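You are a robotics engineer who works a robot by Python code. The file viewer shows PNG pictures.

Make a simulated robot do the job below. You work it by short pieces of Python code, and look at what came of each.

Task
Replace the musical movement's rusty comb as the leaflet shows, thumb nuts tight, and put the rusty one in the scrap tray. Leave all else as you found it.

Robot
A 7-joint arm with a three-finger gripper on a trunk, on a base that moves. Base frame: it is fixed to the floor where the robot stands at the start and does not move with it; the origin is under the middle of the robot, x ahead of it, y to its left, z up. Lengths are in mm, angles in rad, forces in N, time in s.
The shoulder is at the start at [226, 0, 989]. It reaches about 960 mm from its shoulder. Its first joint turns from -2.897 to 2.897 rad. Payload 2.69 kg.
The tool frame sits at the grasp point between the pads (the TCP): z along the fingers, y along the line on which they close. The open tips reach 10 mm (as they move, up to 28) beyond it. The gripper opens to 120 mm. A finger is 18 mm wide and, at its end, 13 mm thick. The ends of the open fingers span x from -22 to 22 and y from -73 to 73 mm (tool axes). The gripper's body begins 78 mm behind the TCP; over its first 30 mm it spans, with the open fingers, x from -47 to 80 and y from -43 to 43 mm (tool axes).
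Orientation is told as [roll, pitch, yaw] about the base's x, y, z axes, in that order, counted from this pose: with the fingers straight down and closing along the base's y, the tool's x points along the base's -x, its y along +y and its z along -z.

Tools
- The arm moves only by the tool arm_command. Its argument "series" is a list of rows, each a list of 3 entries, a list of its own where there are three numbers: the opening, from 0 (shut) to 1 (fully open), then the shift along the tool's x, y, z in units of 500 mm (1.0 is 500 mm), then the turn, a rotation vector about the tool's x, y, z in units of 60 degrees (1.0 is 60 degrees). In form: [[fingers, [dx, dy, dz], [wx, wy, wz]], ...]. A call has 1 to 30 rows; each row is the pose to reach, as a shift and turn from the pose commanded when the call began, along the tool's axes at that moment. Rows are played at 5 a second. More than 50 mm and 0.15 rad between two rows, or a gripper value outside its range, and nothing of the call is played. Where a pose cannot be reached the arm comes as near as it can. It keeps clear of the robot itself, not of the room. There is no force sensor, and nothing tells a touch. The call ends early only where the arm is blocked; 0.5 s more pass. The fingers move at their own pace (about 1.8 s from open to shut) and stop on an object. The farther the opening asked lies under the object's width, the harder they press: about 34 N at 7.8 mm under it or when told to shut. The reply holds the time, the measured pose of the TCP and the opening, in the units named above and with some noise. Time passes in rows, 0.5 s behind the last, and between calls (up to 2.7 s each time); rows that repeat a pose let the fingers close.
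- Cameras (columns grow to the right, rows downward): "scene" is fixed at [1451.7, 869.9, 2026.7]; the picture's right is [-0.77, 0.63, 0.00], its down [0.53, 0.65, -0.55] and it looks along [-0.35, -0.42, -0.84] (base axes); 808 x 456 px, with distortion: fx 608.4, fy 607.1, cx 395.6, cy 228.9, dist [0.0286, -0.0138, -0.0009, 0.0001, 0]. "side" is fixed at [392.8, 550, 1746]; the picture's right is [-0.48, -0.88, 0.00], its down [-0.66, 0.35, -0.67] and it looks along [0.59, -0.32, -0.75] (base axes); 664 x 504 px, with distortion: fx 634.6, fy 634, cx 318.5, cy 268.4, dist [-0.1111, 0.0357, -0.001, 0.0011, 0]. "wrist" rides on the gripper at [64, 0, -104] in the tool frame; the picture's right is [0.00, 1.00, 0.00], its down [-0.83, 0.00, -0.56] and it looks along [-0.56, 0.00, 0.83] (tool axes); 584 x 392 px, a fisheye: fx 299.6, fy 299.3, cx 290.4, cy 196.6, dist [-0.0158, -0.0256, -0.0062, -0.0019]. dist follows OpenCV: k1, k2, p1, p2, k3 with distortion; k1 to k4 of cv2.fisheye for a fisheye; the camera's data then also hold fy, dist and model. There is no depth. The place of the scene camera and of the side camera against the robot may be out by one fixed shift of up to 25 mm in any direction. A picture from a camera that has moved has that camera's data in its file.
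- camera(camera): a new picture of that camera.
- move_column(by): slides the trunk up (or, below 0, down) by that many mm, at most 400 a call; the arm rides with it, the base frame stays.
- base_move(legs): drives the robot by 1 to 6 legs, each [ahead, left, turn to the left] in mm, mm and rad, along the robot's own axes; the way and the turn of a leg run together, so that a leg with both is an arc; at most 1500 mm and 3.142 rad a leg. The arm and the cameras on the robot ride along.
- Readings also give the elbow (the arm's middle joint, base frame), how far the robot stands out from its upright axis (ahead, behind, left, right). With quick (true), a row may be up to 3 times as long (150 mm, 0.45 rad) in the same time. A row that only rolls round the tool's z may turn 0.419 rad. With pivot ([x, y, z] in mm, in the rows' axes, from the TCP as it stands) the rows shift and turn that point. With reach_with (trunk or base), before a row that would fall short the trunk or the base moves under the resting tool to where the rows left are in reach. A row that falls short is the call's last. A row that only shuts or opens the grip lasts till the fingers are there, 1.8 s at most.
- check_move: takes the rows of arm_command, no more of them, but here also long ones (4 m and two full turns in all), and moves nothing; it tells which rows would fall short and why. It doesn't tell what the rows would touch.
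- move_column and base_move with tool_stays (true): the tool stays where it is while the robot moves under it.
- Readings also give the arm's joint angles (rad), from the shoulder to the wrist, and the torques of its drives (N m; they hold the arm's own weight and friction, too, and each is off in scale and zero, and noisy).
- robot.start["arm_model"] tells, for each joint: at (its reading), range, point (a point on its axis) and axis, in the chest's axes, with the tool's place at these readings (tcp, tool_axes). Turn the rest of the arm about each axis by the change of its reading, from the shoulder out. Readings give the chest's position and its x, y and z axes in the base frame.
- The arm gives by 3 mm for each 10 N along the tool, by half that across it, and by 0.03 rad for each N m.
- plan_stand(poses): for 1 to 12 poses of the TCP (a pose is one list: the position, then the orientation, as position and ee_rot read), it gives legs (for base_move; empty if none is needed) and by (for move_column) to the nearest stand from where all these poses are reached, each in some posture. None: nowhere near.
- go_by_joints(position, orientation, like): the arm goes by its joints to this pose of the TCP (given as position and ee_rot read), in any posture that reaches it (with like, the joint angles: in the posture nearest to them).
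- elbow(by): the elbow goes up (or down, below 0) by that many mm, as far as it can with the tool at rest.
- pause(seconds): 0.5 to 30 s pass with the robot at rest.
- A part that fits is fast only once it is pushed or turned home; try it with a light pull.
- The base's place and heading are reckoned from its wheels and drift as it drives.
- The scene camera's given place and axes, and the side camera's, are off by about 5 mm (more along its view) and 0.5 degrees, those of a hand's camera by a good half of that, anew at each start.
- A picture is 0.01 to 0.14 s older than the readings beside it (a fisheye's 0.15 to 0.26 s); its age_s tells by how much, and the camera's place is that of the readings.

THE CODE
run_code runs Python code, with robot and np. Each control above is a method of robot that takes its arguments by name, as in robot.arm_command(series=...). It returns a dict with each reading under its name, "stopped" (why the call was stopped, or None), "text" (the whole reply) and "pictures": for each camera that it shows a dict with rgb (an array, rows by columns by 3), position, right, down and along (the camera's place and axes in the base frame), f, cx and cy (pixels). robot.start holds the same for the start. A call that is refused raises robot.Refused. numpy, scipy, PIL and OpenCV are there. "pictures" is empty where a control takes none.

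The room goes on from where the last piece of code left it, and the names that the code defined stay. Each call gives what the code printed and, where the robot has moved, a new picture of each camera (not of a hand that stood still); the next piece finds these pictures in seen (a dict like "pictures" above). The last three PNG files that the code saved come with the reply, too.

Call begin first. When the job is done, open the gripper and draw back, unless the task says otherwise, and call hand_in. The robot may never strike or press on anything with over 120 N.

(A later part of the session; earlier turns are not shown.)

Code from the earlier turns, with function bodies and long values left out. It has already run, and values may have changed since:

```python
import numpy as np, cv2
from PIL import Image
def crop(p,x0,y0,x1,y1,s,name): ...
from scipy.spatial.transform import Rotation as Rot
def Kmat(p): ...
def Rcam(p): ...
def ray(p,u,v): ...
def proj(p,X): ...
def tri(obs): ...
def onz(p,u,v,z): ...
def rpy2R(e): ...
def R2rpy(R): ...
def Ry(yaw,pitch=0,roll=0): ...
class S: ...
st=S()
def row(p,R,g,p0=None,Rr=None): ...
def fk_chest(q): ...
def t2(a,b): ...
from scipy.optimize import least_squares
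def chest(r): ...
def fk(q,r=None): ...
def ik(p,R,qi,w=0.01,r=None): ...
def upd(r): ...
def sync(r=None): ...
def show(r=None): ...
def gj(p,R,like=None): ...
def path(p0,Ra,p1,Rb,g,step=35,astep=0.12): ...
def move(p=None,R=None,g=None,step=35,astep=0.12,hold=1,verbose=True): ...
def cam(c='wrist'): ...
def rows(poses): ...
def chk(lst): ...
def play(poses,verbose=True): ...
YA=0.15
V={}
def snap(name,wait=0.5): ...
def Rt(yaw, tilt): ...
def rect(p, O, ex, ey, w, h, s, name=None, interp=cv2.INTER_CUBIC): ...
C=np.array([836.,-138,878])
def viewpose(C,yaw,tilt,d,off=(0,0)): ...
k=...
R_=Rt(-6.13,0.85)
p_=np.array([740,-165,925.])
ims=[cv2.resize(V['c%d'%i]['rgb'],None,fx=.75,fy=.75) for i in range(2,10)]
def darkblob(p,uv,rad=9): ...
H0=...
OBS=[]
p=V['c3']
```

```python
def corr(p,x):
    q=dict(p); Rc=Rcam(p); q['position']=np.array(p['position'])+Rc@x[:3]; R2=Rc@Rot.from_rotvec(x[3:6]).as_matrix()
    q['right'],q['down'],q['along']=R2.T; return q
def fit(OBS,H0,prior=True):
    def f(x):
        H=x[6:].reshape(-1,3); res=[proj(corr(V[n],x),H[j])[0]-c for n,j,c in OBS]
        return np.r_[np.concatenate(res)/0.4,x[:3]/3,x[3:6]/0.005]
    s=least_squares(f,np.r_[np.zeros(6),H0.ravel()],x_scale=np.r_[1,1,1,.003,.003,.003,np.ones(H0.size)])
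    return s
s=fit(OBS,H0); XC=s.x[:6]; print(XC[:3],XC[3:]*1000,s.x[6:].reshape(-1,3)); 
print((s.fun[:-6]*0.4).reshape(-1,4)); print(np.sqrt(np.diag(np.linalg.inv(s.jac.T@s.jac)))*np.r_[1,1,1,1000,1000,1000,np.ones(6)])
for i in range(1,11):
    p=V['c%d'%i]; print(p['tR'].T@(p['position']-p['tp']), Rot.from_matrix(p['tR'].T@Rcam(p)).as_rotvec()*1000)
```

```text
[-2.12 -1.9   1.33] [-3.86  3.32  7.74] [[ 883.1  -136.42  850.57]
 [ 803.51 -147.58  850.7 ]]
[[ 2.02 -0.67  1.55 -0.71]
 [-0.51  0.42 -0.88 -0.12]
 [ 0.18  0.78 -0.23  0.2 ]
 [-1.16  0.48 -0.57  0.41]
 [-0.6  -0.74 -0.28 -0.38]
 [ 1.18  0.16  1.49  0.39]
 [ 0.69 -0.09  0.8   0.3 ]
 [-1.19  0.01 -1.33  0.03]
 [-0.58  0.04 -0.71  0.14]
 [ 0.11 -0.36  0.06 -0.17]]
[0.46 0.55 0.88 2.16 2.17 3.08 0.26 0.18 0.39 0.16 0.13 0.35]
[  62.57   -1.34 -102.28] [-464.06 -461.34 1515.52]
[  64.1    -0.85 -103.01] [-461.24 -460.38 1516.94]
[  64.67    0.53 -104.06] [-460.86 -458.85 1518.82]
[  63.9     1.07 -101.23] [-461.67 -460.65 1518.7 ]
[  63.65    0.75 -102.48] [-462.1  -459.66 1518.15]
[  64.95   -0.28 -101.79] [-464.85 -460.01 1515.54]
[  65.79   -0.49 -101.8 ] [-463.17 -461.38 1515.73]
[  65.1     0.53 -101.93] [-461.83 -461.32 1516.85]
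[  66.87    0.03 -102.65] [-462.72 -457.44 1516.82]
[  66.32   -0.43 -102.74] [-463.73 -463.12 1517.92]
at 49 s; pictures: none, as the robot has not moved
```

```python
for i in range(4):
    r=robot.pause(seconds=0.5); p=cam(); print(r['position'],r['ee_rot'],r['joint angles'],r['chest position'],p['position'],p['along']*1000,p['right']*1000,p['age_s'],darkblob(p,(302,110),5)[0])
print(st.p)
for i in range(5):
    r=move(verbose=False,hold=0); p=cam(); print(r['position'],r['ee_rot'],r['joint angles'],r['chest position'],p['position'],p['along']*1000,p['right']*1000,p['age_s'],darkblob(p,(302,110),5)[0], r['pictures']['wrist']['position'] if r['pictures'] else None)
```

```text
[761.2, -160.3, 914.5] [0.002, -0.748, 0.154] [-0.342, 1.96, 1.539, 2.375, 1.888, 1.749, 0.963] [292.9, 68.6, 1030.2] [ 644.2 -179.   944.7] [ 961.5  152.1 -229.1] [-156.3  987.7   -0.6] 0.19 [302.42 109.99]
[761.1, -160.3, 914.5] [0.002, -0.748, 0.154] [-0.342, 1.96, 1.539, 2.375, 1.888, 1.749, 0.963] [292.9, 68.6, 1030.2] [ 644.2 -179.   944.7] [ 961.5  152.  -229. ] [-156.2  987.8   -0.6] 0.202 [302.47 110.02]
[761.1, -160.3, 914.5] [0.002, -0.748, 0.154] [-0.342, 1.96, 1.539, 2.375, 1.888, 1.749, 0.963] [292.9, 68.6, 1030.2] [ 644.2 -179.   944.7] [ 961.5  152.  -229. ] [-156.2  987.8   -0.6] 0.215 [302.47 110.01]
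[761.1, -160.3, 914.5] [0.002, -0.748, 0.154] [-0.342, 1.96, 1.539, 2.375, 1.888, 1.749, 0.963] [292.9, 68.6, 1030.2] [ 644.2 -179.   944.7] [ 961.5  152.  -229. ] [-156.2  987.8   -0.6] 0.193 [302.4  110.01]
[ 760. -160.  915.]
[761.2, -160.3, 914.5] [0.002, -0.748, 0.154] [-0.342, 1.96, 1.539, 2.375, 1.888, 1.749, 0.963] [292.9, 68.6, 1030.2] [ 644.2 -179.   944.7] [ 961.5  152.  -229. ] [-156.3  987.8   -0.6] 0.195 [302.49 110.01] None
[761.1, -160.3, 914.5] [0.002, -0.748, 0.154] [-0.342, 1.96, 1.539, 2.375, 1.888, 1.749, 0.963] [292.9, 68.6, 1030.2] [ 644.2 -179.   944.7] [ 961.5  152.  -229. ] [-156.2  987.8   -0.6] 0.196 [302.48 110.01] None
[761.1, -160.3, 914.5] [0.002, -0.748, 0.154] [-0.342, 1.96, 1.539, 2.375, 1.888, 1.749, 0.963] [292.9, 68.6, 1030.2] [ 644.2 -179.   944.7] [ 961.5  152.  -229. ] [-156.3  987.8   -0.6] 0.197 [302.42 110.02] None
[761.1, -160.3, 914.5] [0.002, -0.748, 0.154] [-0.342, 1.96, 1.539, 2.375, 1.888, 1.749, 0.963] [292.9, 68.6, 1030.2] [ 644.2 -179.   944.7] [ 961.5  152.1 -229. ] [-156.3  987.7   -0.6] 0.198 [302.34 110.01] None
[761.1, -160.3, 914.5] [0.002, -0.748, 0.154] [-0.342, 1.96, 1.539, 2.375, 1.888, 1.749, 0.963] [292.9, 68.6, 1030.2] [ 644.2 -179.   944.7] [ 961.5  152.  -229. ] [-156.2  987.8   -0.6] 0.2 [302.48 110.02] None
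at 53 s; pictures: scene, wrist, side
```

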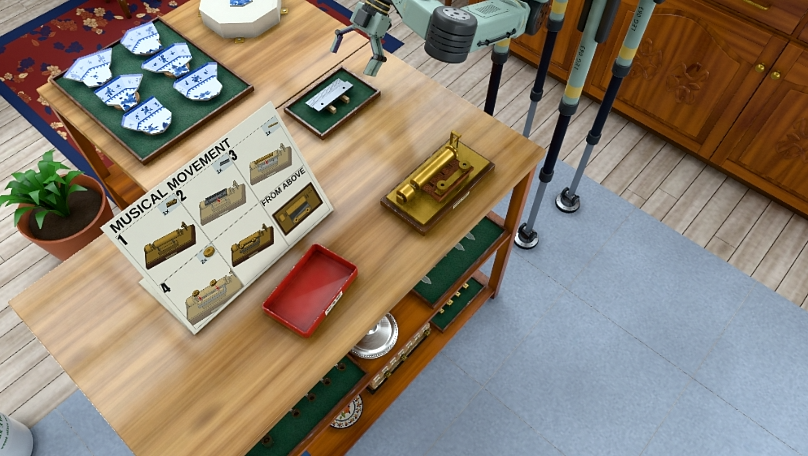

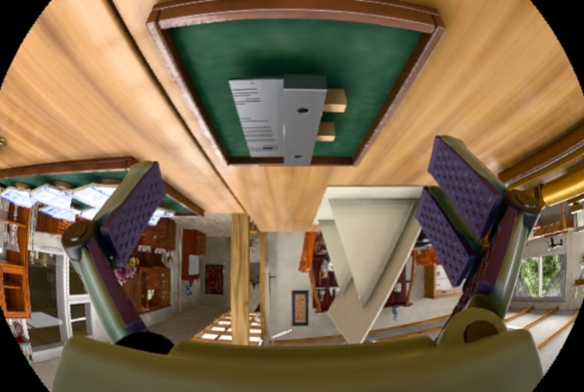

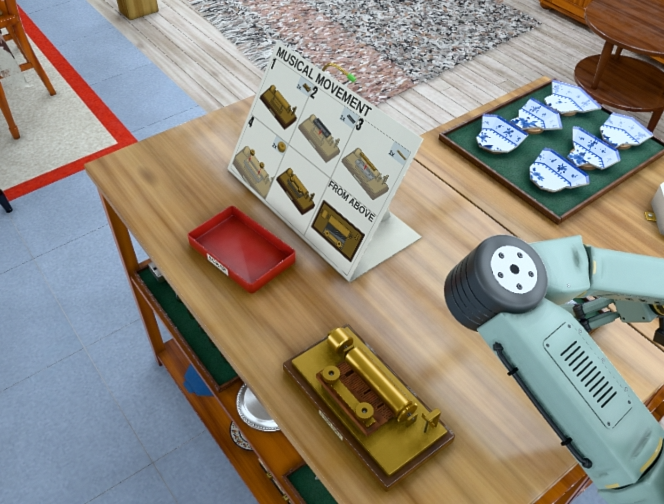

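```python
cmds={'c1':([835,-120,950],Ry(-1.75)),'c2':([820,-145,930],Ry(YA-np.pi)),'c10':([760,-160,915],Rt(-6.13,0.75))}
k=3
for yaw,tilt,d,off in [(-2.99,0,60,(-25,0)),(-3.7,0,120,(-40,20)),(-4.56,0,55,(0,0)),(-4.56,0.5,70,(-10,0)),(-5.3,0,100,(-30,-20)),(-6.13,0,55,(-20,0)),(-6.13,0.4,130,(-30,0))]:
    cmds['c%d'%k]=viewpose(C,yaw,tilt,d,off);k+=1
for n,(a,b) in cmds.items(): V[n]['cp']=np.array(a,float);V[n]['cR']=b
Mt=np.array([64.,0,-104]); MR=Rot.from_rotvec([-.4626,-.4606,1.517]).as_matrix()
def mount(p,tp,tR,x=np.zeros(6)):
    q=dict(p); q['position']=tp+tR@(Mt+x[:3]); R2=tR@Rot.from_rotvec(x[3:6]).as_matrix()@MR; q['right'],q['down'],q['along']=R2.T; return q
def getpose(p,src):
    if src=='read': return p['tp'],p['tR']
    if src=='cmd': return p['cp'],p['cR']
    if src=='cam':
        R=Rcam(p)@MR.T; U,_,Vt=np.linalg.svd(R); R=U@Vt; return p['position']-R@Mt,R
    a,b=getpose(p,'read'),getpose(p,'cam')
    return (a[0]+b[0])/2, Rot.from_matrix([a[1],b[1]]).mean().as_matrix()
def fit2(OBS,H0,src):
    def f(x):
        H=x[6:].reshape(-1,3); res=[proj(mount(V[n],*getpose(V[n],src),x),H[j])[0]-c for n,j,c in OBS]
        return np.r_[np.concatenate(res)/0.4,x[:3]/3,x[3:6]/0.005]
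    return least_squares(f,np.r_[np.zeros(6),H0.ravel()],x_scale=np.r_[1,1,1,.003,.003,.003,np.ones(H0.size)])
for src in ['cam','read','cmd','avg']:
    s=fit2(OBS,H0,src); print(src,np.sqrt(np.mean((s.fun[:-6]*.4)**2)),s.x[:3],s.x[3:6]*1000,s.x[6:])
    if src=='read': print((s.fun[:-6]*0.4).reshape(-1,4))
```

```text
cam 0.7368616689455544 [ 0.84 -2.13  2.17] [-7.13 -3.86  4.67] [ 883.11 -136.43  850.56  803.51 -147.58  850.69]
read 0.7951609138197463 [ 0.05 -3.35 -0.66] [-9.16  6.38 -2.12] [ 884.23 -135.83  851.91  804.09 -147.66  852.31]
[[ 1.02  1.4   1.31  1.7 ]
 [-1.51 -0.21 -1.67 -0.7 ]
 [ 1.2  -1.25  0.58 -0.49]
 [-0.99  0.5  -0.7   0.45]
 [ 0.33  0.03 -0.04  0.53]
 [ 1.3   0.51  0.57  0.92]
 [-0.09 -0.45 -0.27 -0.35]
 [-0.24 -0.4  -0.22 -0.29]
 [ 0.3  -0.69  0.18 -1.05]
 [-0.37  0.09 -0.59 -0.34]]
cmd 0.3834202903984674 [-1.12 -2.33  2.23] [-4.69  3.98  1.08] [ 882.68 -135.19  852.89  803.72 -146.61  853.18]
avg 0.6191171934147641 [ 0.38 -2.75  0.92] [-8.23  1.28  1.25] [ 883.62 -136.13  851.25  803.82 -147.61  851.52]
at 53 s; pictures: none, as the robot has not moved
```

```python
XM=fit2(OBS,H0,'cmd').x[:6]
LOG=[]
def snap(name,wait=0.5):
    if wait: upd(robot.pause(seconds=wait))
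    p=cam(); p['tp']=st.mp.copy(); p['tR']=st.mR.copy(); p['cp']=st.p.copy(); p['cR']=st.R.copy(); p['gap']=st.last['finger_gap']; p['raw']={k:p[k] for k in ('position','right','down','along')}
    LOG.append((p['cp'],p['cR'],p['tp'],p['tR']))
    p=mount(p,p['cp'],p['cR'],XM); V[name]=p; return p
def toolcam(p): return mount(p,np.zeros(3),np.eye(3),XM)
def grip(mm,n=2,verbose=True):
    return play([(st.p,st.R,mm/120.)]*n,verbose)
move([780,-100,1000],Ry(-6.13)); move([790,60,960])
for g in [60,40,27,18,0]:
    grip(g); snap('g%d'%g)
ims=[cv2.resize(V['g%d'%g]['rgb'][90:350,190:410],None,fx=3,fy=3,interpolation=cv2.INTER_CUBIC) for g in [60,40,27,18,0]]
Image.fromarray(np.hstack(ims[:2])).save('a.png');Image.fromarray(np.hstack(ims[2:4])).save('b.png');Image.fromarray(ims[4]).save('c.png')
```

```text
t 54.7 pos [780.6, -99.5, 999.6] rot [-0.002, 0.001, 0.151] gap 120.0 err [ 0.6  0.5 -0.4] rerr [-2.  1. -2.] q [-0.613, 1.854, 1.213, 1.923, 1.173, 1.789, 1.585] stop None
t 56.3 pos [790.3, 59.3, 958.8] rot [-0.002, -0.001, 0.151] gap 120.0 err [ 0.3 -0.7 -1.2] rerr [-2. -1. -2.] q [-1.061, 1.813, 1.258, 2.066, 1.206, 1.716, 1.922] stop None
t 57.6 pos [790.4, 59.6, 958.7] rot [-0.002, -0.001, 0.151] gap 60.1 err [ 0.4 -0.4 -1.3] rerr [-2. -1. -2.] q [-1.061, 1.813, 1.258, 2.066, 1.206, 1.716, 1.922] stop None
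t 59.1 pos [790.4, 59.6, 958.7] rot [-0.002, -0.001, 0.151] gap 40.0 err [ 0.4 -0.4 -1.3] rerr [-2. -1. -2.] q [-1.061, 1.813, 1.258, 2.066, 1.206, 1.716, 1.922] stop None
t 60.8 pos [790.4, 59.6, 958.7] rot [-0.002, -0.001, 0.151] gap 27.2 err [ 0.4 -0.4 -1.3] rerr [-2. -1. -2.] q [-1.061, 1.813, 1.258, 2.066, 1.206, 1.716, 1.922] stop None
t 62.1 pos [790.4, 59.6, 958.7] rot [-0.002, -0.001, 0.151] gap 18.1 err [ 0.4 -0.4 -1.3] rerr [-2. -1. -2.] q [-1.061, 1.813, 1.258, 2.066, 1.206, 1.716, 1.922] stop None
t 63.6 pos [790.4, 59.6, 958.7] rot [-0.002, -0.001, 0.151] gap 0.0 err [ 0.4 -0.4 -1.3] rerr [-2. -1. -2.] q [-1.061, 1.813, 1.258, 2.066, 1.206, 1.716, 1.922] stop None
at 64 s; pictures: scene, wrist, side, a.png, b.png, c.png
```

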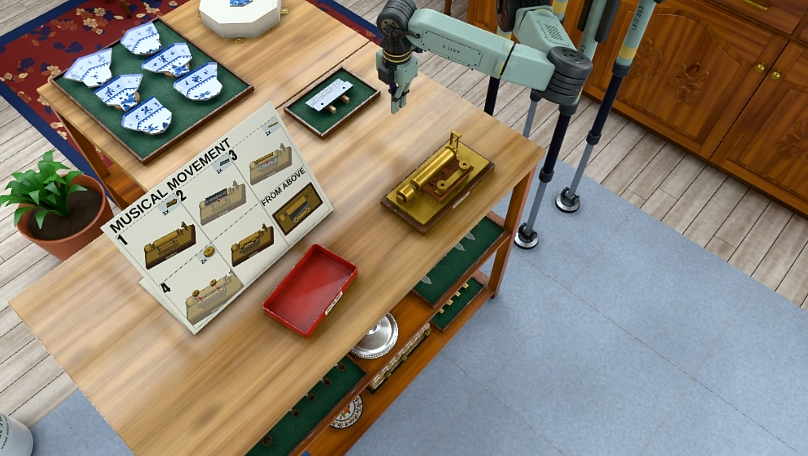

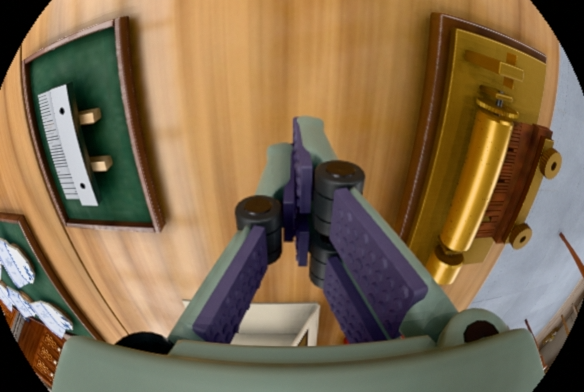

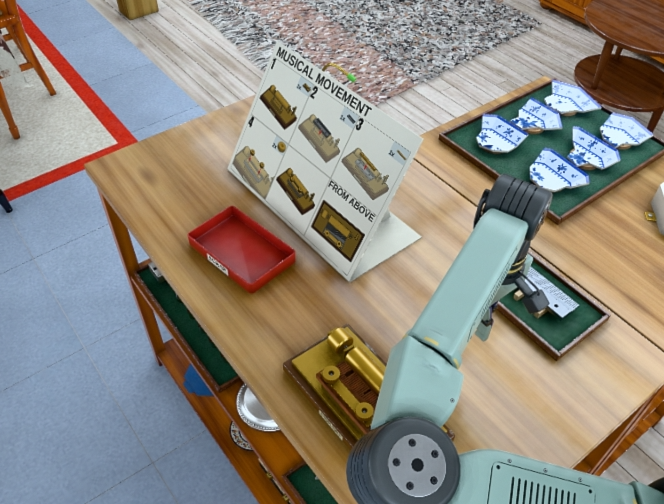

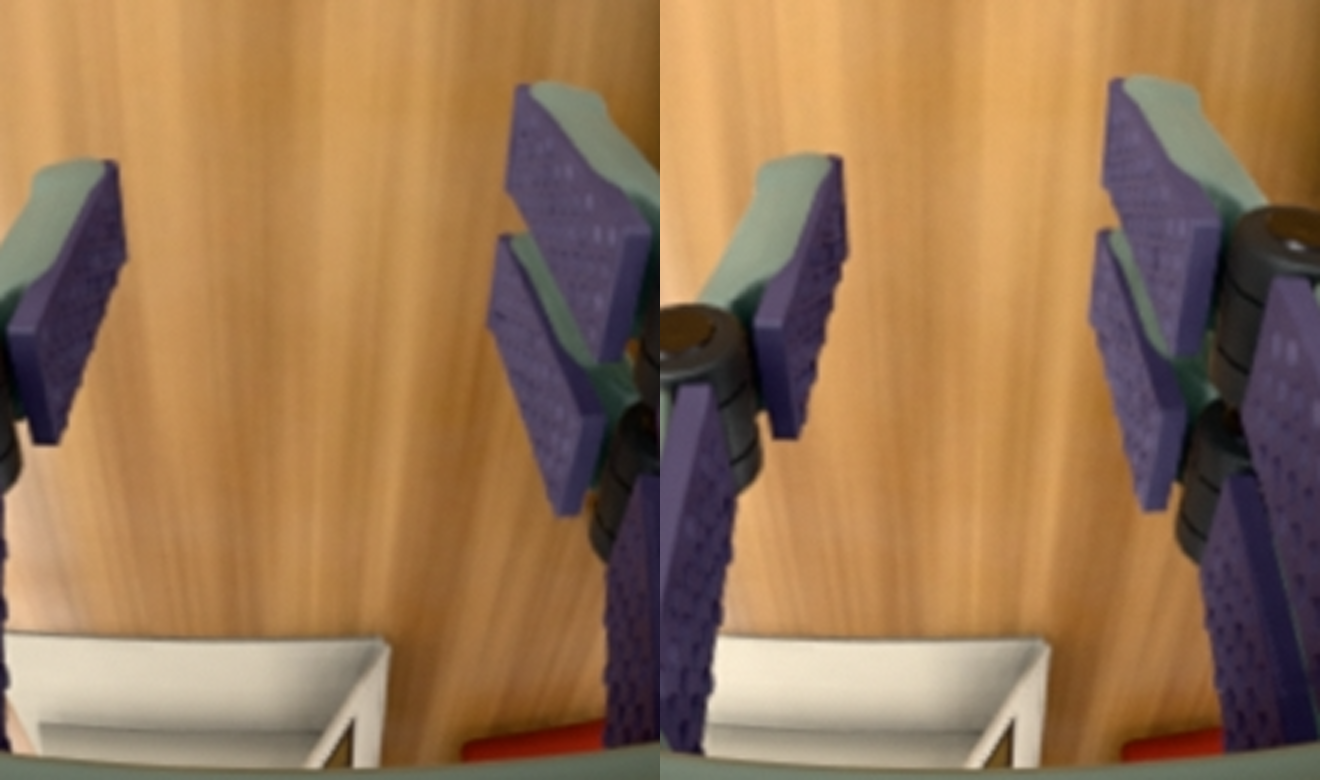

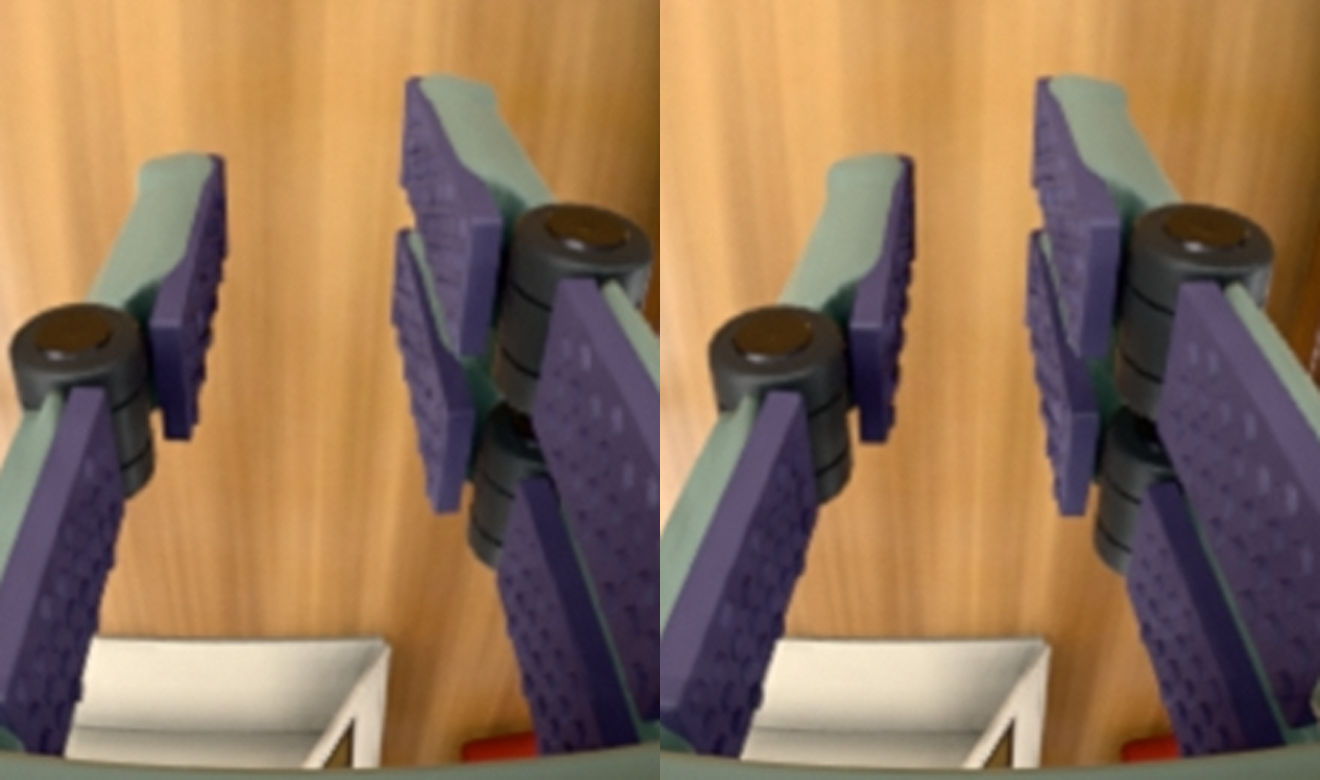

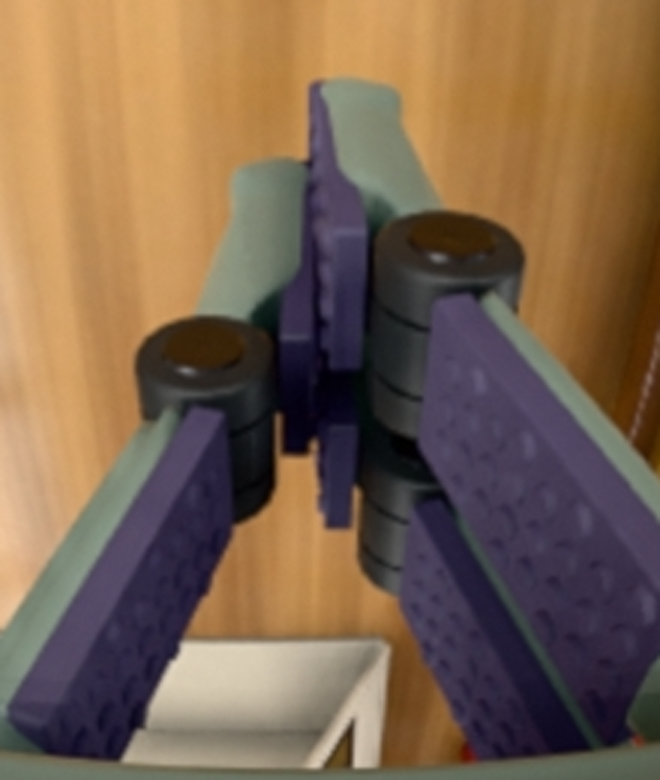

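```python
def onplane(p,u,v,ax,val):
    o,d=ray(p,u,v); return o+d*(val-o[ax])/d[ax]
tc=toolcam(V['g27'])
def uv3(x,y): return 190+(x+.5)/3-.5,90+(y+.5)/3-.5
for g,pts in [(60,[(119,160,9),(128,259,-9),(516,85,22),(505,190,4),(498,237,-4),(487,324,-22)]),(40,[(843-660,156,9),(849-660,253,-9),(1110-660,79,22),(1102-660,185,4),(1097-660,232,-4),(1090-660,319,-22)]),(27,[(225,156,9),(228,252,-9),(407,78,22),(401,184,4),(397,231,-4),(392,319,-22)])]:
    for x,y,X in pts: print(g,X,onplane(tc,*uv3(x,y),0,X))
grip(120)
N=np.array([805.,281,903])
k=5
for yaw,tilt,d,off in [(-6.13,0,70,(-25,0)),(-4.56,0,70,(-10,0)),(-2.99,0,65,(-25,0)),(-1.42,0,50,(0,0)),(-1.42,0,50,(25,0))]:
    p_,R_=viewpose(N,yaw,tilt,d,off)
    if k==5: move([790,100,990]); move(p_+[0,0,15])
    move(p_,R_); snap('f%d'%k); k+=1
ims=[V['f%d'%i]['rgb'][:300,100:480] for i in range(5,10)]
Image.fromarray(np.vstack([np.hstack(ims[:3]),np.hstack(ims[3:]+[ims[0]*0])])).save('a.png')
```

```text
60 9 [  9.   -29.74  24.26]
60 -9 [ -9.   -30.06  24.96]
60 22 [22.   29.92 22.83]
60 4 [ 4.   30.35 24.25]
60 -4 [-4.   29.92 23.43]
60 -22 [-22.    30.45  25.2 ]
40 9 [  9.   -19.87  25.32]
40 -9 [ -9.   -20.12  26.81]
40 22 [22.   20.21 24.47]
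40 4 [ 4.   20.42 25.63]
40 -4 [-4.   20.12 24.87]
40 -22 [-22.    20.62  26.76]
27 9 [  9.   -13.36  25.1 ]
27 -9 [ -9.   -13.68  27.08]
27 22 [22.   13.77 24.36]
27 4 [ 4.   13.93 25.77]
27 -4 [-4.   13.65 25.09]
27 -22 [-22.    14.    26.76]
t 66.1 pos [790.4, 59.6, 958.7] rot [-0.002, -0.001, 0.151] gap 120.0 err [ 0.4 -0.4 -1.3] rerr [-2. -1. -2.] q [-1.061, 1.813, 1.258, 2.066, 1.206, 1.716, 1.922] stop None
t 67.1 pos [790.8, 101.0, 988.5] rot [-0.002, -0.001, 0.151] gap 120.0 err [ 0.8  1.  -1.5] rerr [-2. -1. -2.] q [-1.145, 1.82, 1.192, 2.019, 1.173, 1.784, 2.025] stop None
t 68.9 pos [779.4, 277.4, 987.2] rot [-0.002, -0.001, 0.151] gap 120.0 err [-0.89  0.21 -0.8 ] rerr [-2. -1. -2.] q [-1.487, 1.834, 1.25, 1.887, 1.213, 1.777, 2.512] stop None
t 69.4 pos [780.4, 276.0, 971.4] rot [-0.001, -0.001, 0.151] gap 120.0 err [ 0.11 -1.19 -1.6 ] rerr [-1. -1. -2.] q [-1.491, 1.813, 1.272, 1.909, 1.236, 1.758, 2.505] stop None
t 73.2 pos [807.2, 270.8, 972.3] rot [-0.002, 0.003, 1.725] gap 120.0 err [ 0.68 -0.32 -0.7 ] rerr [-3. -2.  2.] q [-1.442, 1.941, 1.382, 1.836, 1.164, 1.642, 0.97] stop None
t 76.9 pos [831.0, 283.0, 966.5] rot [0.002, 0.0, -2.984] gap 120.0 err [ 1.29 -1.78 -1.5 ] rerr [-2. -0.  6.] q [-1.393, 1.951, 1.44, 1.744, 1.171, 1.625, -0.546] stop None
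t 80.6 pos [806.7, 281.0, 952.4] rot [0.001, 0.0, -1.418] gap 120.0 err [ 1.7  0.  -0.6] rerr [ 0. -1.  2.] q [-1.461, 1.929, 1.421, 1.852, 1.187, 1.607, -2.149] stop None
t 81.9 pos [808.5, 255.5, 951.4] rot [0.001, 0.001, -1.42] gap 120.0 err [-0.26 -0.78 -1.6 ] rerr [ 1. -1. -0.] q [-1.426, 1.943, 1.419, 1.878, 1.173, 1.593, -2.208] stop None
at 82 s; pictures: scene, wrist, side, a.png
```

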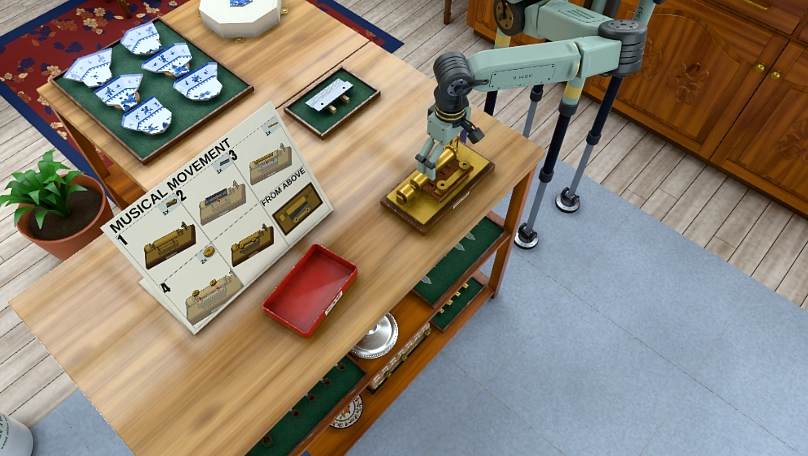

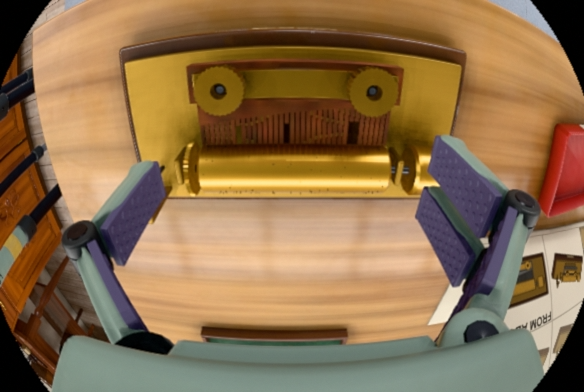

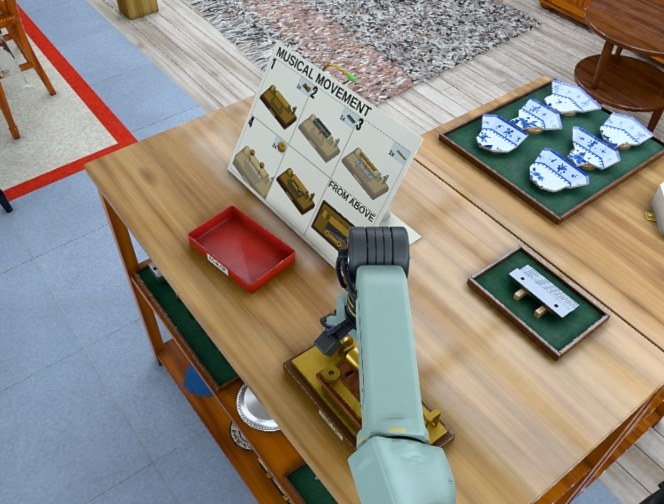

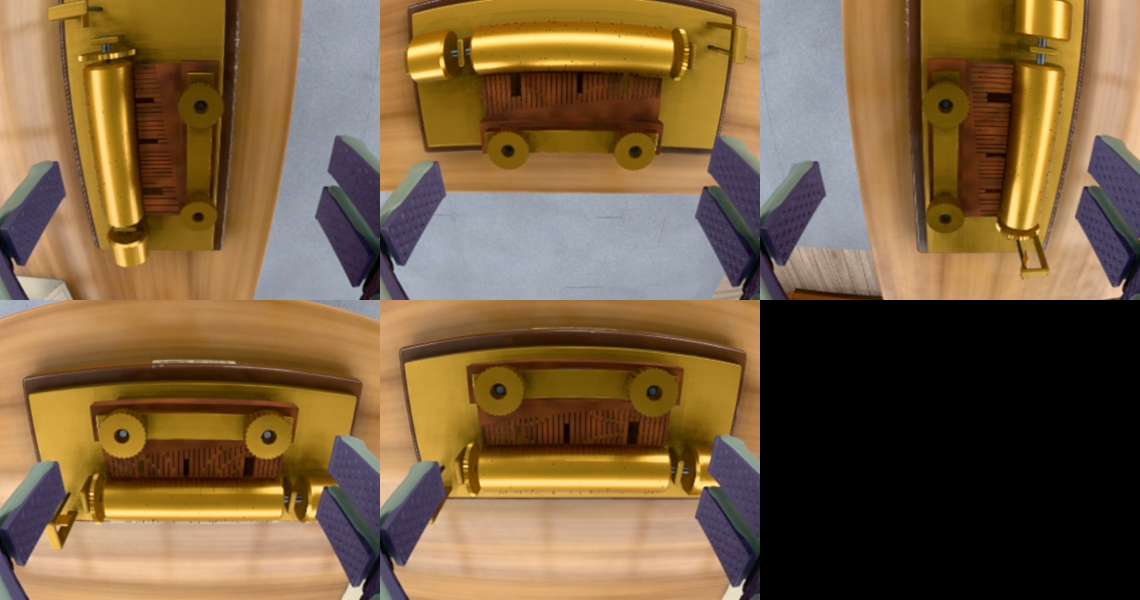

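```python
def top(p,c,z,w,h,s,name=None,yaw=0):
    # plan view, picture right = +x(yaw), up = +y
    ex=np.array([np.cos(yaw),np.sin(yaw),0]); ey=np.array([np.sin(yaw),-np.cos(yaw),0])
    O=np.array([c[0],c[1],z])-ex*w/2-ey*h/2
    return rect(p,O,ex,ey,w,h,s,name)
def ringfit(p,c,z,rad=4.3,search=4.):
    # centre of the dark hole on plane z
    s=8; W=24
    im=top(p,c,z,W,W,s).astype(float); g=im[...,0]-im[...,2]*0.9   # brass is red minus blue
    n=int(rad*s)+14; yy,xx=np.mgrid[-n:n+1,-n:n+1]; rr=np.hypot(xx,yy)/s
    K=((rr>rad)&(rr<rad+1.2))/np.sum((rr>rad)&(rr<rad+1.2))-((rr<=rad)&(rr>rad-1.2))/np.sum((rr<=rad)&(rr>rad-1.2))
    F=cv2.filter2D(g,-1,K); m=int(search*s); c0=W*s//2
    w=F[c0-m:c0+m,c0-m:c0+m]; j=np.unravel_index(w.argmax(),w.shape)
    X=np.array([c[0]+(j[1]-m+.5)/s,c[1]-(j[0]-m+.5)/s,z]); return X,w.max()
N0=np.array([tri([(V['f8'],222.5,136.5),(V['f5'],301,105.5),(V['f6'],355,151),(V['f7'],286,217)])[0],tri([(V['f8'],369,137),(V['f5'],299,216),(V['f6'],228,150),(V['f7'],286,105)])[0]]); print(N0)
OB2=[];ims=[]
for j in range(2):
    rowi=[]
    for i in range(5,10):
        p=V['f%d'%i]; X,sc_=ringfit(p,N0[j],N0[j][2]); print(j,i,X,sc_); OB2.append(('f%d'%i,2+j,proj(p,X)[0]))
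        rowi.append(top(p,N0[j],N0[j][2],40,40,6))
    ims.append(np.hstack(rowi))
Image.fromarray(np.vstack(ims)).save('a.png')
s=fit2(OBS+OB2,np.vstack([H0,N0]),'cmd'); print(np.sqrt(np.mean((s.fun[:-6]*.4)**2)),s.x[:3],s.x[3:6]*1000,s.x[6:].reshape(-1,3)); print((s.fun[:-6]*0.4).reshape(-1,2)[-10:])
```

```text
[[766.13 279.29 905.78]
 [844.67 291.21 906.26]]
0 5 [766.45 279.61 905.78] 32.43167777566176
0 6 [765.32 280.23 905.78] 39.068499809560066
0 7 [765.57 279.98 905.78] 29.717288135593208
0 8 [766.07 278.73 905.78] 59.21485431346407
0 9 [766.32 278.86 905.78] 46.243709293467894
1 5 [844.98 291.27 906.26] 29.868816892020554
1 6 [844.48 291.52 906.26] 40.55542658541229
1 7 [844.36 291.27 906.26] 36.475363264140135
1 8 [845.11 290.52 906.26] 56.0007774709579
1 9 [845.48 290.65 906.26] 40.93928870691295
0.3799333426386197 [-0.26 -2.69  1.72] [-4.51  1.49 -3.39] [[ 882.95 -134.94  852.77]
 [ 803.66 -146.77  852.95]
 [ 765.96  279.39  906.89]
 [ 844.82  291.35  907.03]]
[[ 0.09  0.15]
 [-0.53 -0.18]
 [ 0.67  0.41]
 [-0.01 -0.28]
 [-0.32 -0.24]
 [-0.12  0.3 ]
 [-0.4   0.12]
 [ 0.3   0.04]
 [ 0.02 -0.22]
 [-0.48 -0.16]]
at 82 s; pictures: a.png
```

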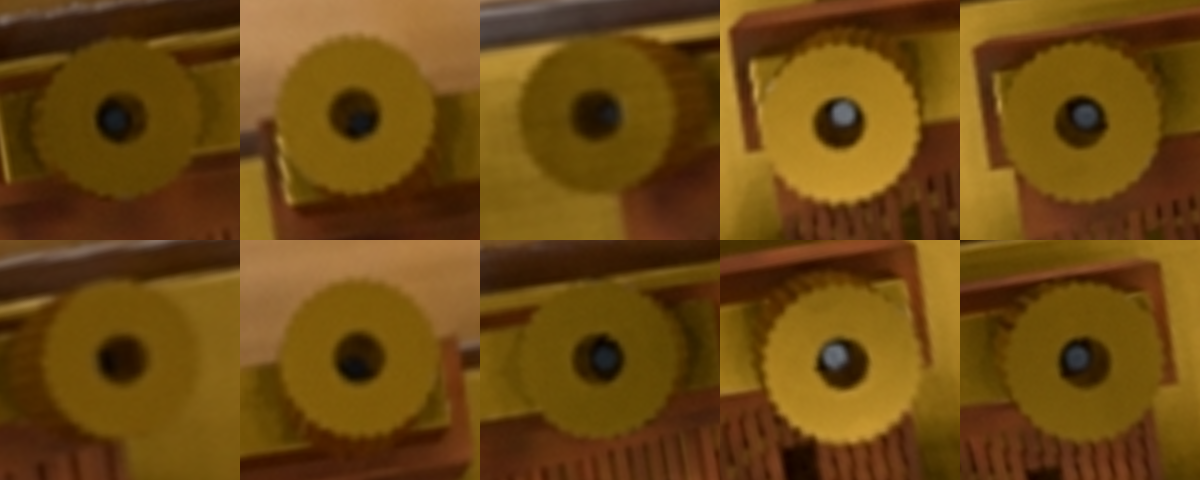

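```python
FT=[(0,60.1,[(119,160,9),(128,259,-9),(516,85,22),(505,190,4),(498,237,-4),(487,324,-22)]),(1,40,[(843-660,156,9),(849-660,253,-9),(1110-660,79,22),(1102-660,185,4),(1097-660,232,-4),(1090-660,319,-22)]),(2,27.2,[(225,156,9),(228,252,-9),(407,78,22),(401,184,4),(397,231,-4),(392,319,-22)])]
def fit3(OBS,H0):
    def f(x):
        H=x[11:].reshape(-1,3); res=[proj(mount(V[n],V[n]['cp'],V[n]['cR'],x),H[j])[0]-c for n,j,c in OBS]
        tc=mount(V['g27'],np.zeros(3),np.eye(3),x)
        for k,g,pts in FT:
            for i,(u,v,X) in enumerate(pts):
                e=(1 if i%2==0 else -1)*x[9]
                res.append(proj(tc,[X+e,(g/2+x[10])*(-1 if abs(X)==9 else 1),x[6+k]])[0]-np.array(uv3(u,v)))
        return np.r_[np.concatenate(res)/0.4,x[:3]/3,x[3:6]/0.005]
    return least_squares(f,np.r_[np.zeros(6),25,26,26,0,0,H0.ravel()],x_scale=np.r_[1,1,1,.003,.003,.003,np.ones(5+H0.size)])
s=fit3(OBS+OB2,np.vstack([H0,N0])); print(np.sqrt(np.mean((s.fun[:-6]*.4)**2)),s.x[:3],s.x[3:6]*1000,s.x[6:11],s.x[11:].reshape(-1,3))
print(np.sqrt(np.diag(np.linalg.inv(s.jac.T@s.jac)))[:11])
XM=s.x[:6]; HH=s.x[11:].reshape(-1,3); HC=HH[:2]; NN=HH[2:]
for n in V:
    if 'cp' in V[n]: V[n]=mount(V[n],V[n]['cp'],V[n]['cR'],XM)
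U=(NN[1]-NN[0]); U[2]=0; U/=np.linalg.norm(U); W=np.array([-U[1],U[0],0]); Z=np.array([0,0,1.]); MC=NN.mean(0); YA=np.arctan2(U[1],U[0]); print(YA,MC)
def loc(X): X=np.array(X); return np.array([(X-MC)@U,(X-MC)@W,X[2]])
def glob(a,b,z): return np.r_[(MC+a*U+b*W)[:2],z]
def grid(im,s,x0,y0,sx=1,sy=-1,stp=5,lab=10):
    im=im.copy(); h,w=im.shape[:2]
    for i in range(-400,1200,stp):
        x=int((i-x0)*sx*s)
        if 0<=x<w:
            cv2.line(im,(x,0),(x,8),(255,255,255),1)
            if i%lab==0: cv2.putText(im,str(i),(x-8,22),0,.4,(255,255,255),1)
        y=int((i-y0)*sy*s)
        if 0<=y<h:
            cv2.line(im,(0,y),(8,y),(255,255,255),1)
            if i%lab==0: cv2.putText(im,str(i),(10,y+4),0,.4,(255,255,255),1)
    return im
# low view again, in the present frame
move([795,330,985],Ry(YA-np.pi/2)); move([795,345,950],Rt(YA-np.pi/2,0.85)); move([798,325,925]); snap('f10')
im=rect(V['f10'],glob(-80,0,925),U,-Z,160,80,8); Image.fromarray(grid(im,8,-80,925)).save('a.png')
im=top(V['f9'],MC-W*20,886,160,110,8,yaw=YA); Image.fromarray(grid(im,8,-80,35)).save('b.png')
im=top(V['f6'],MC-W*20,886,160,110,8,yaw=YA); Image.fromarray(grid(im,8,-80,35)).save('c.png')
```

```text
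0.33877846887380636 [-0.25 -2.98  1.75] [-5.74  1.4  -3.83] [24.83 26.26 26.4  -0.27  0.29] [[ 882.94 -134.91  852.76]
 [ 803.66 -146.78  852.96]
 [ 765.93  279.38  906.89]
 [ 844.78  291.36  907.01]]
[0.3  0.18 0.72 0.   0.   0.   0.57 0.57 0.57 0.06 0.08]
0.1506927469343451 [805.36 285.37 906.95]
t 83.4 pos [794.3, 329.9, 983.9] rot [0.001, -0.003, -1.42] gap 120.0 err [-0.7 -0.1 -1.1] rerr [-3. -1.  0.] q [-1.52, 1.934, 1.375, 1.751, 1.175, 1.684, -2.011] stop None
t 85.6 pos [795.3, 345.3, 949.7] rot [0.003, -0.854, -1.426] gap 120.0 err [ 0.3  0.3 -0.3] rerr [-4. -3. -4.] q [-1.567, 1.525, 1.325, 1.422, 0.785, 1.733, -1.742] stop None
t 86.2 pos [798.1, 324.4, 923.7] rot [0.001, -0.852, -1.423] gap 120.0 err [ 0.1 -0.6 -1.3] rerr [-2. -1. -2.] q [-1.578, 1.489, 1.356, 1.496, 0.815, 1.672, -1.758] stop None
at 87 s; pictures: scene, wrist, side, a.png, b.png, c.png
```

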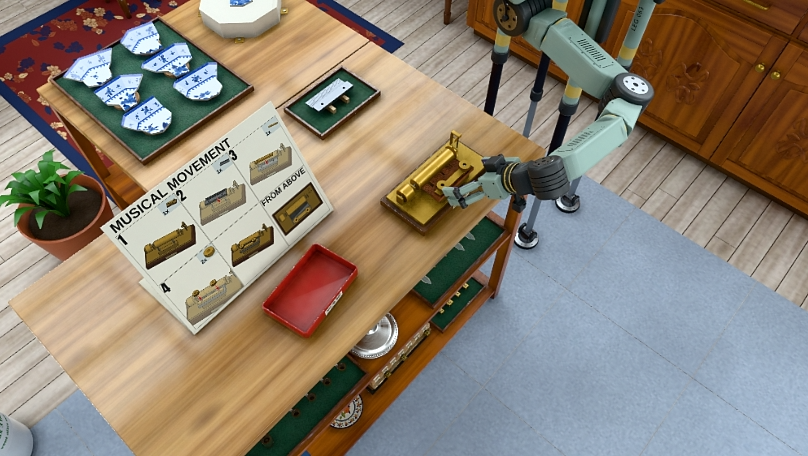

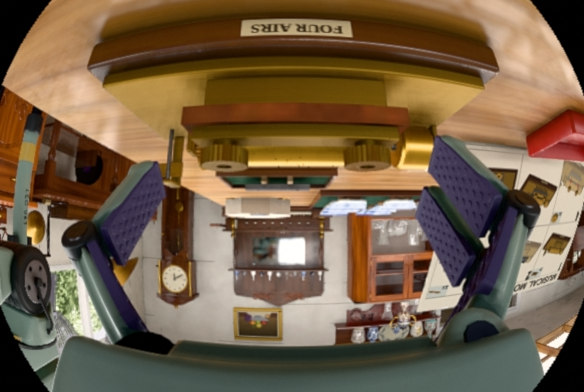

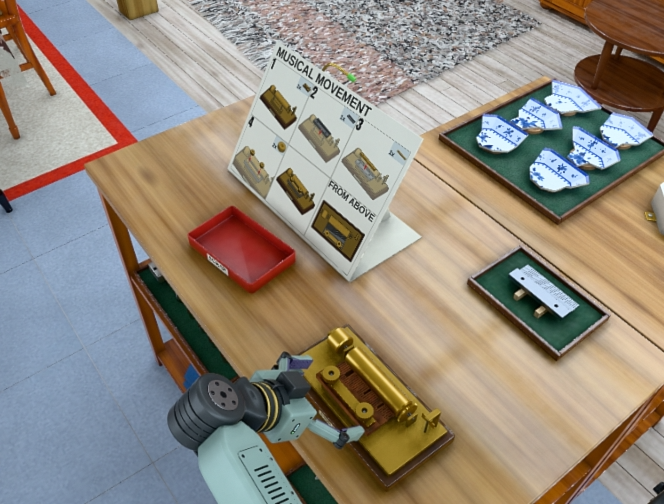

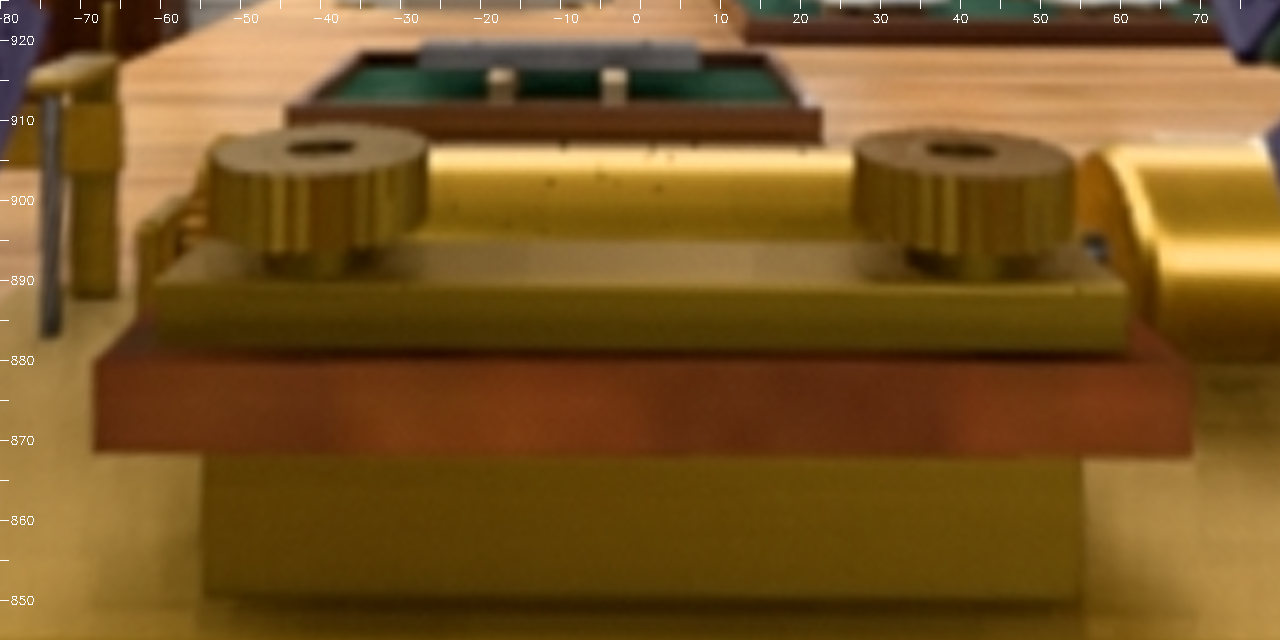

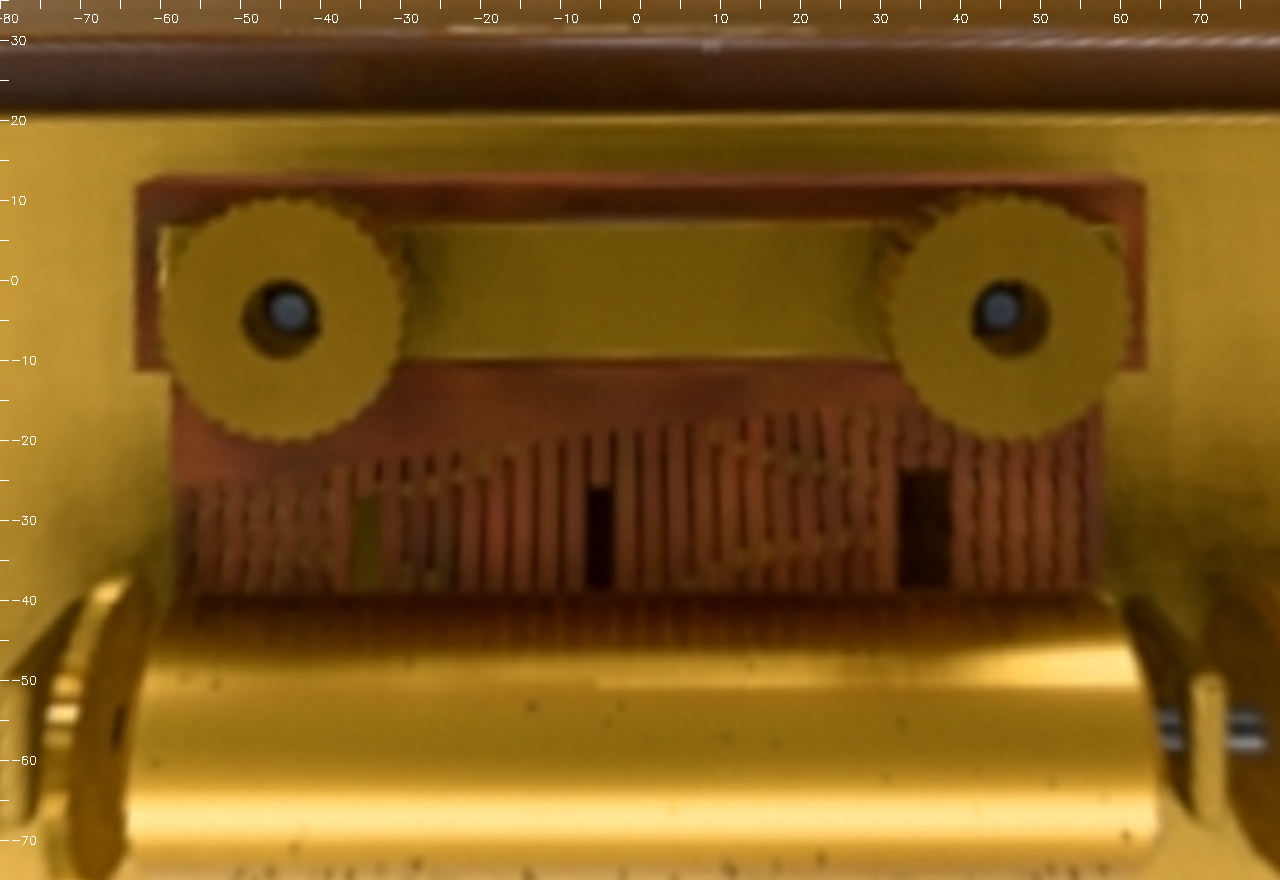

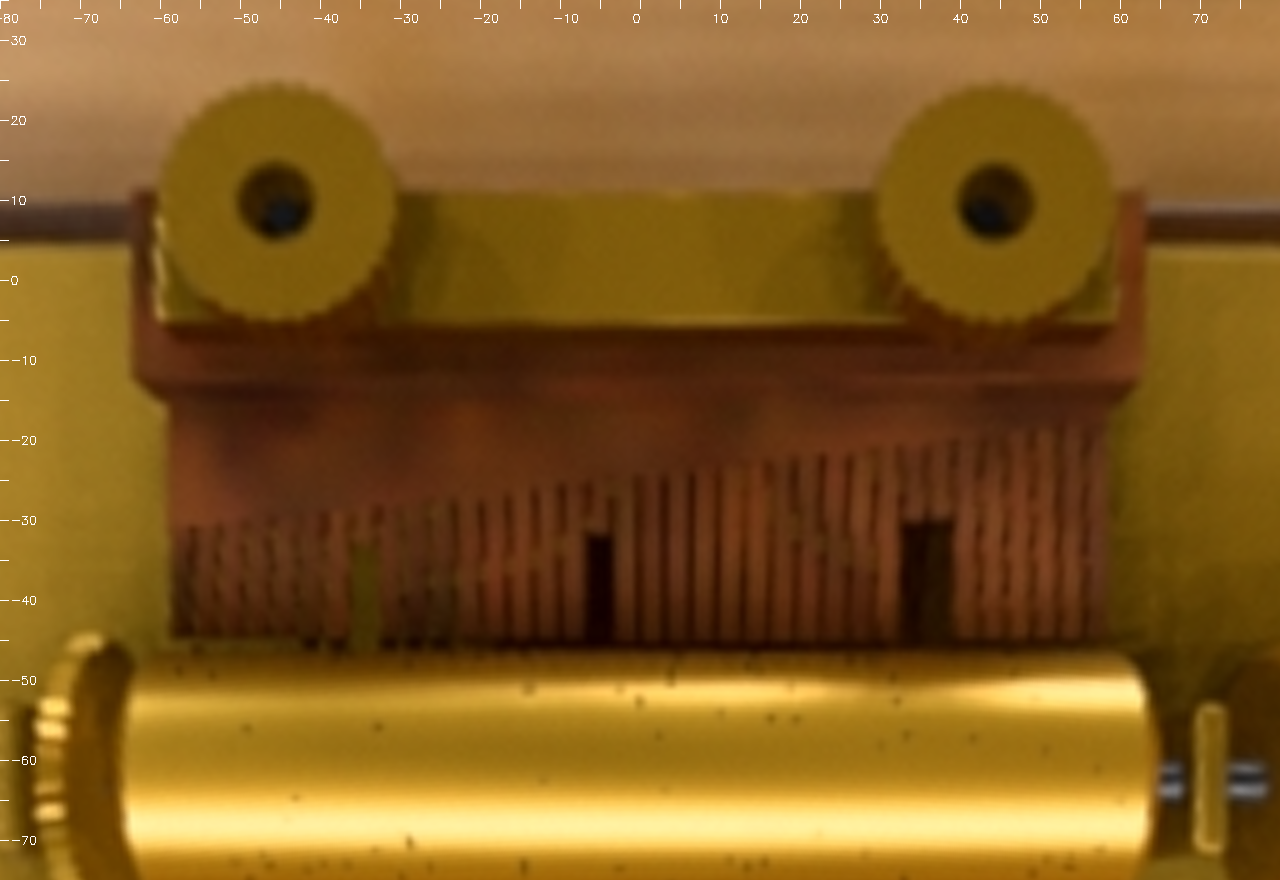

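```python
move([795,345,960]); move([790,320,1000],Ry(YA-np.pi/2))
st.yaw=YA-np.pi/2
def spin(yaw,p=None,g=None,astep=0.4,verbose=True,hold=1):
    p=st.p if p is None else np.array(p,float); g=st.g if g is None else g
    if np.linalg.norm(p-st.p)>1e-6: astep=min(astep,0.14)
    n=int(max(1,np.ceil(abs(yaw-st.yaw)/astep),np.ceil(np.linalg.norm(p-st.p)/35)))
    ps=[(st.p+(p-st.p)*k/n,Ry(st.yaw+(yaw-st.yaw)*k/n),g) for k in range(1,n+1)]
    st.yaw=yaw; return play(ps+[ps[-1]]*hold,verbose)
move([NN[0][0],NN[0][1],985]); grip(42,verbose=False)
spin(YA-2*np.pi)
move([NN[0][0],NN[0][1],945]); snap('n1')
move([NN[0][0],NN[0][1],923.5],step=10); snap('n2')
def intool(p,X): return p['cR'].T@(np.array(X)-p['cp'])
for n in ['n1','n2']:
    X,_=ringfit(V[n],NN[0],NN[0][2]); print(X,intool(V[n],X))
crop(V['n2'],190,60,410,280,4,'a.png')
```

```text
t 87.7 pos [796.4, 344.3, 958.7] rot [0.001, -0.851, -1.423] gap 120.0 err [ 1.4 -0.7 -1.3] rerr [-1. -1. -2.] q [-1.564, 1.541, 1.318, 1.417, 0.773, 1.738, -1.749] stop None
t 89.7 pos [790.6, 320.8, 999.0] rot [0.003, 0.001, -1.418] gap 120.0 err [ 0.6  0.8 -1. ] rerr [ 1. -3.  2.] q [-1.529, 1.976, 1.353, 1.761, 1.133, 1.689, -2.025] stop None
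t 90.5 pos [765.3, 278.2, 983.9] rot [0.005, 0.003, -1.418] gap 120.0 err [-0.63 -1.18 -1.1 ] rerr [ 4. -4.  2.] q [-1.578, 1.979, 1.325, 1.934, 1.108, 1.637, -2.147] stop None
t 95.6 pos [767.2, 278.9, 983.1] rot [-0.004, -0.004, 0.148] gap 42.1 err [ 1.27 -0.48 -1.9 ] rerr [-3. -5. -3.] q [-1.538, 1.855, 1.257, 1.93, 1.189, 1.747, 2.52] stop None
t 96.6 pos [766.6, 279.5, 943.9] rot [-0.003, -0.004, 0.151] gap 42.1 err [ 0.67  0.12 -1.1 ] rerr [-2. -4.  0.] q [-1.545, 1.803, 1.319, 1.981, 1.253, 1.696, 2.501] stop None
t 98.0 pos [767.5, 279.3, 921.4] rot [-0.001, -0.004, 0.151] gap 42.1 err [ 1.57 -0.08 -2.1 ] rerr [-0. -4.  0.] q [-1.546, 1.777, 1.356, 2.005, 1.292, 1.67, 2.494] stop None
[765.62 279.19 906.89] [ 0.34 -0.14 38.11]
[765.99 279.32 906.89] [-0.05 -0.07 16.61]
at 99 s; pictures: scene, wrist, side, a.png
```

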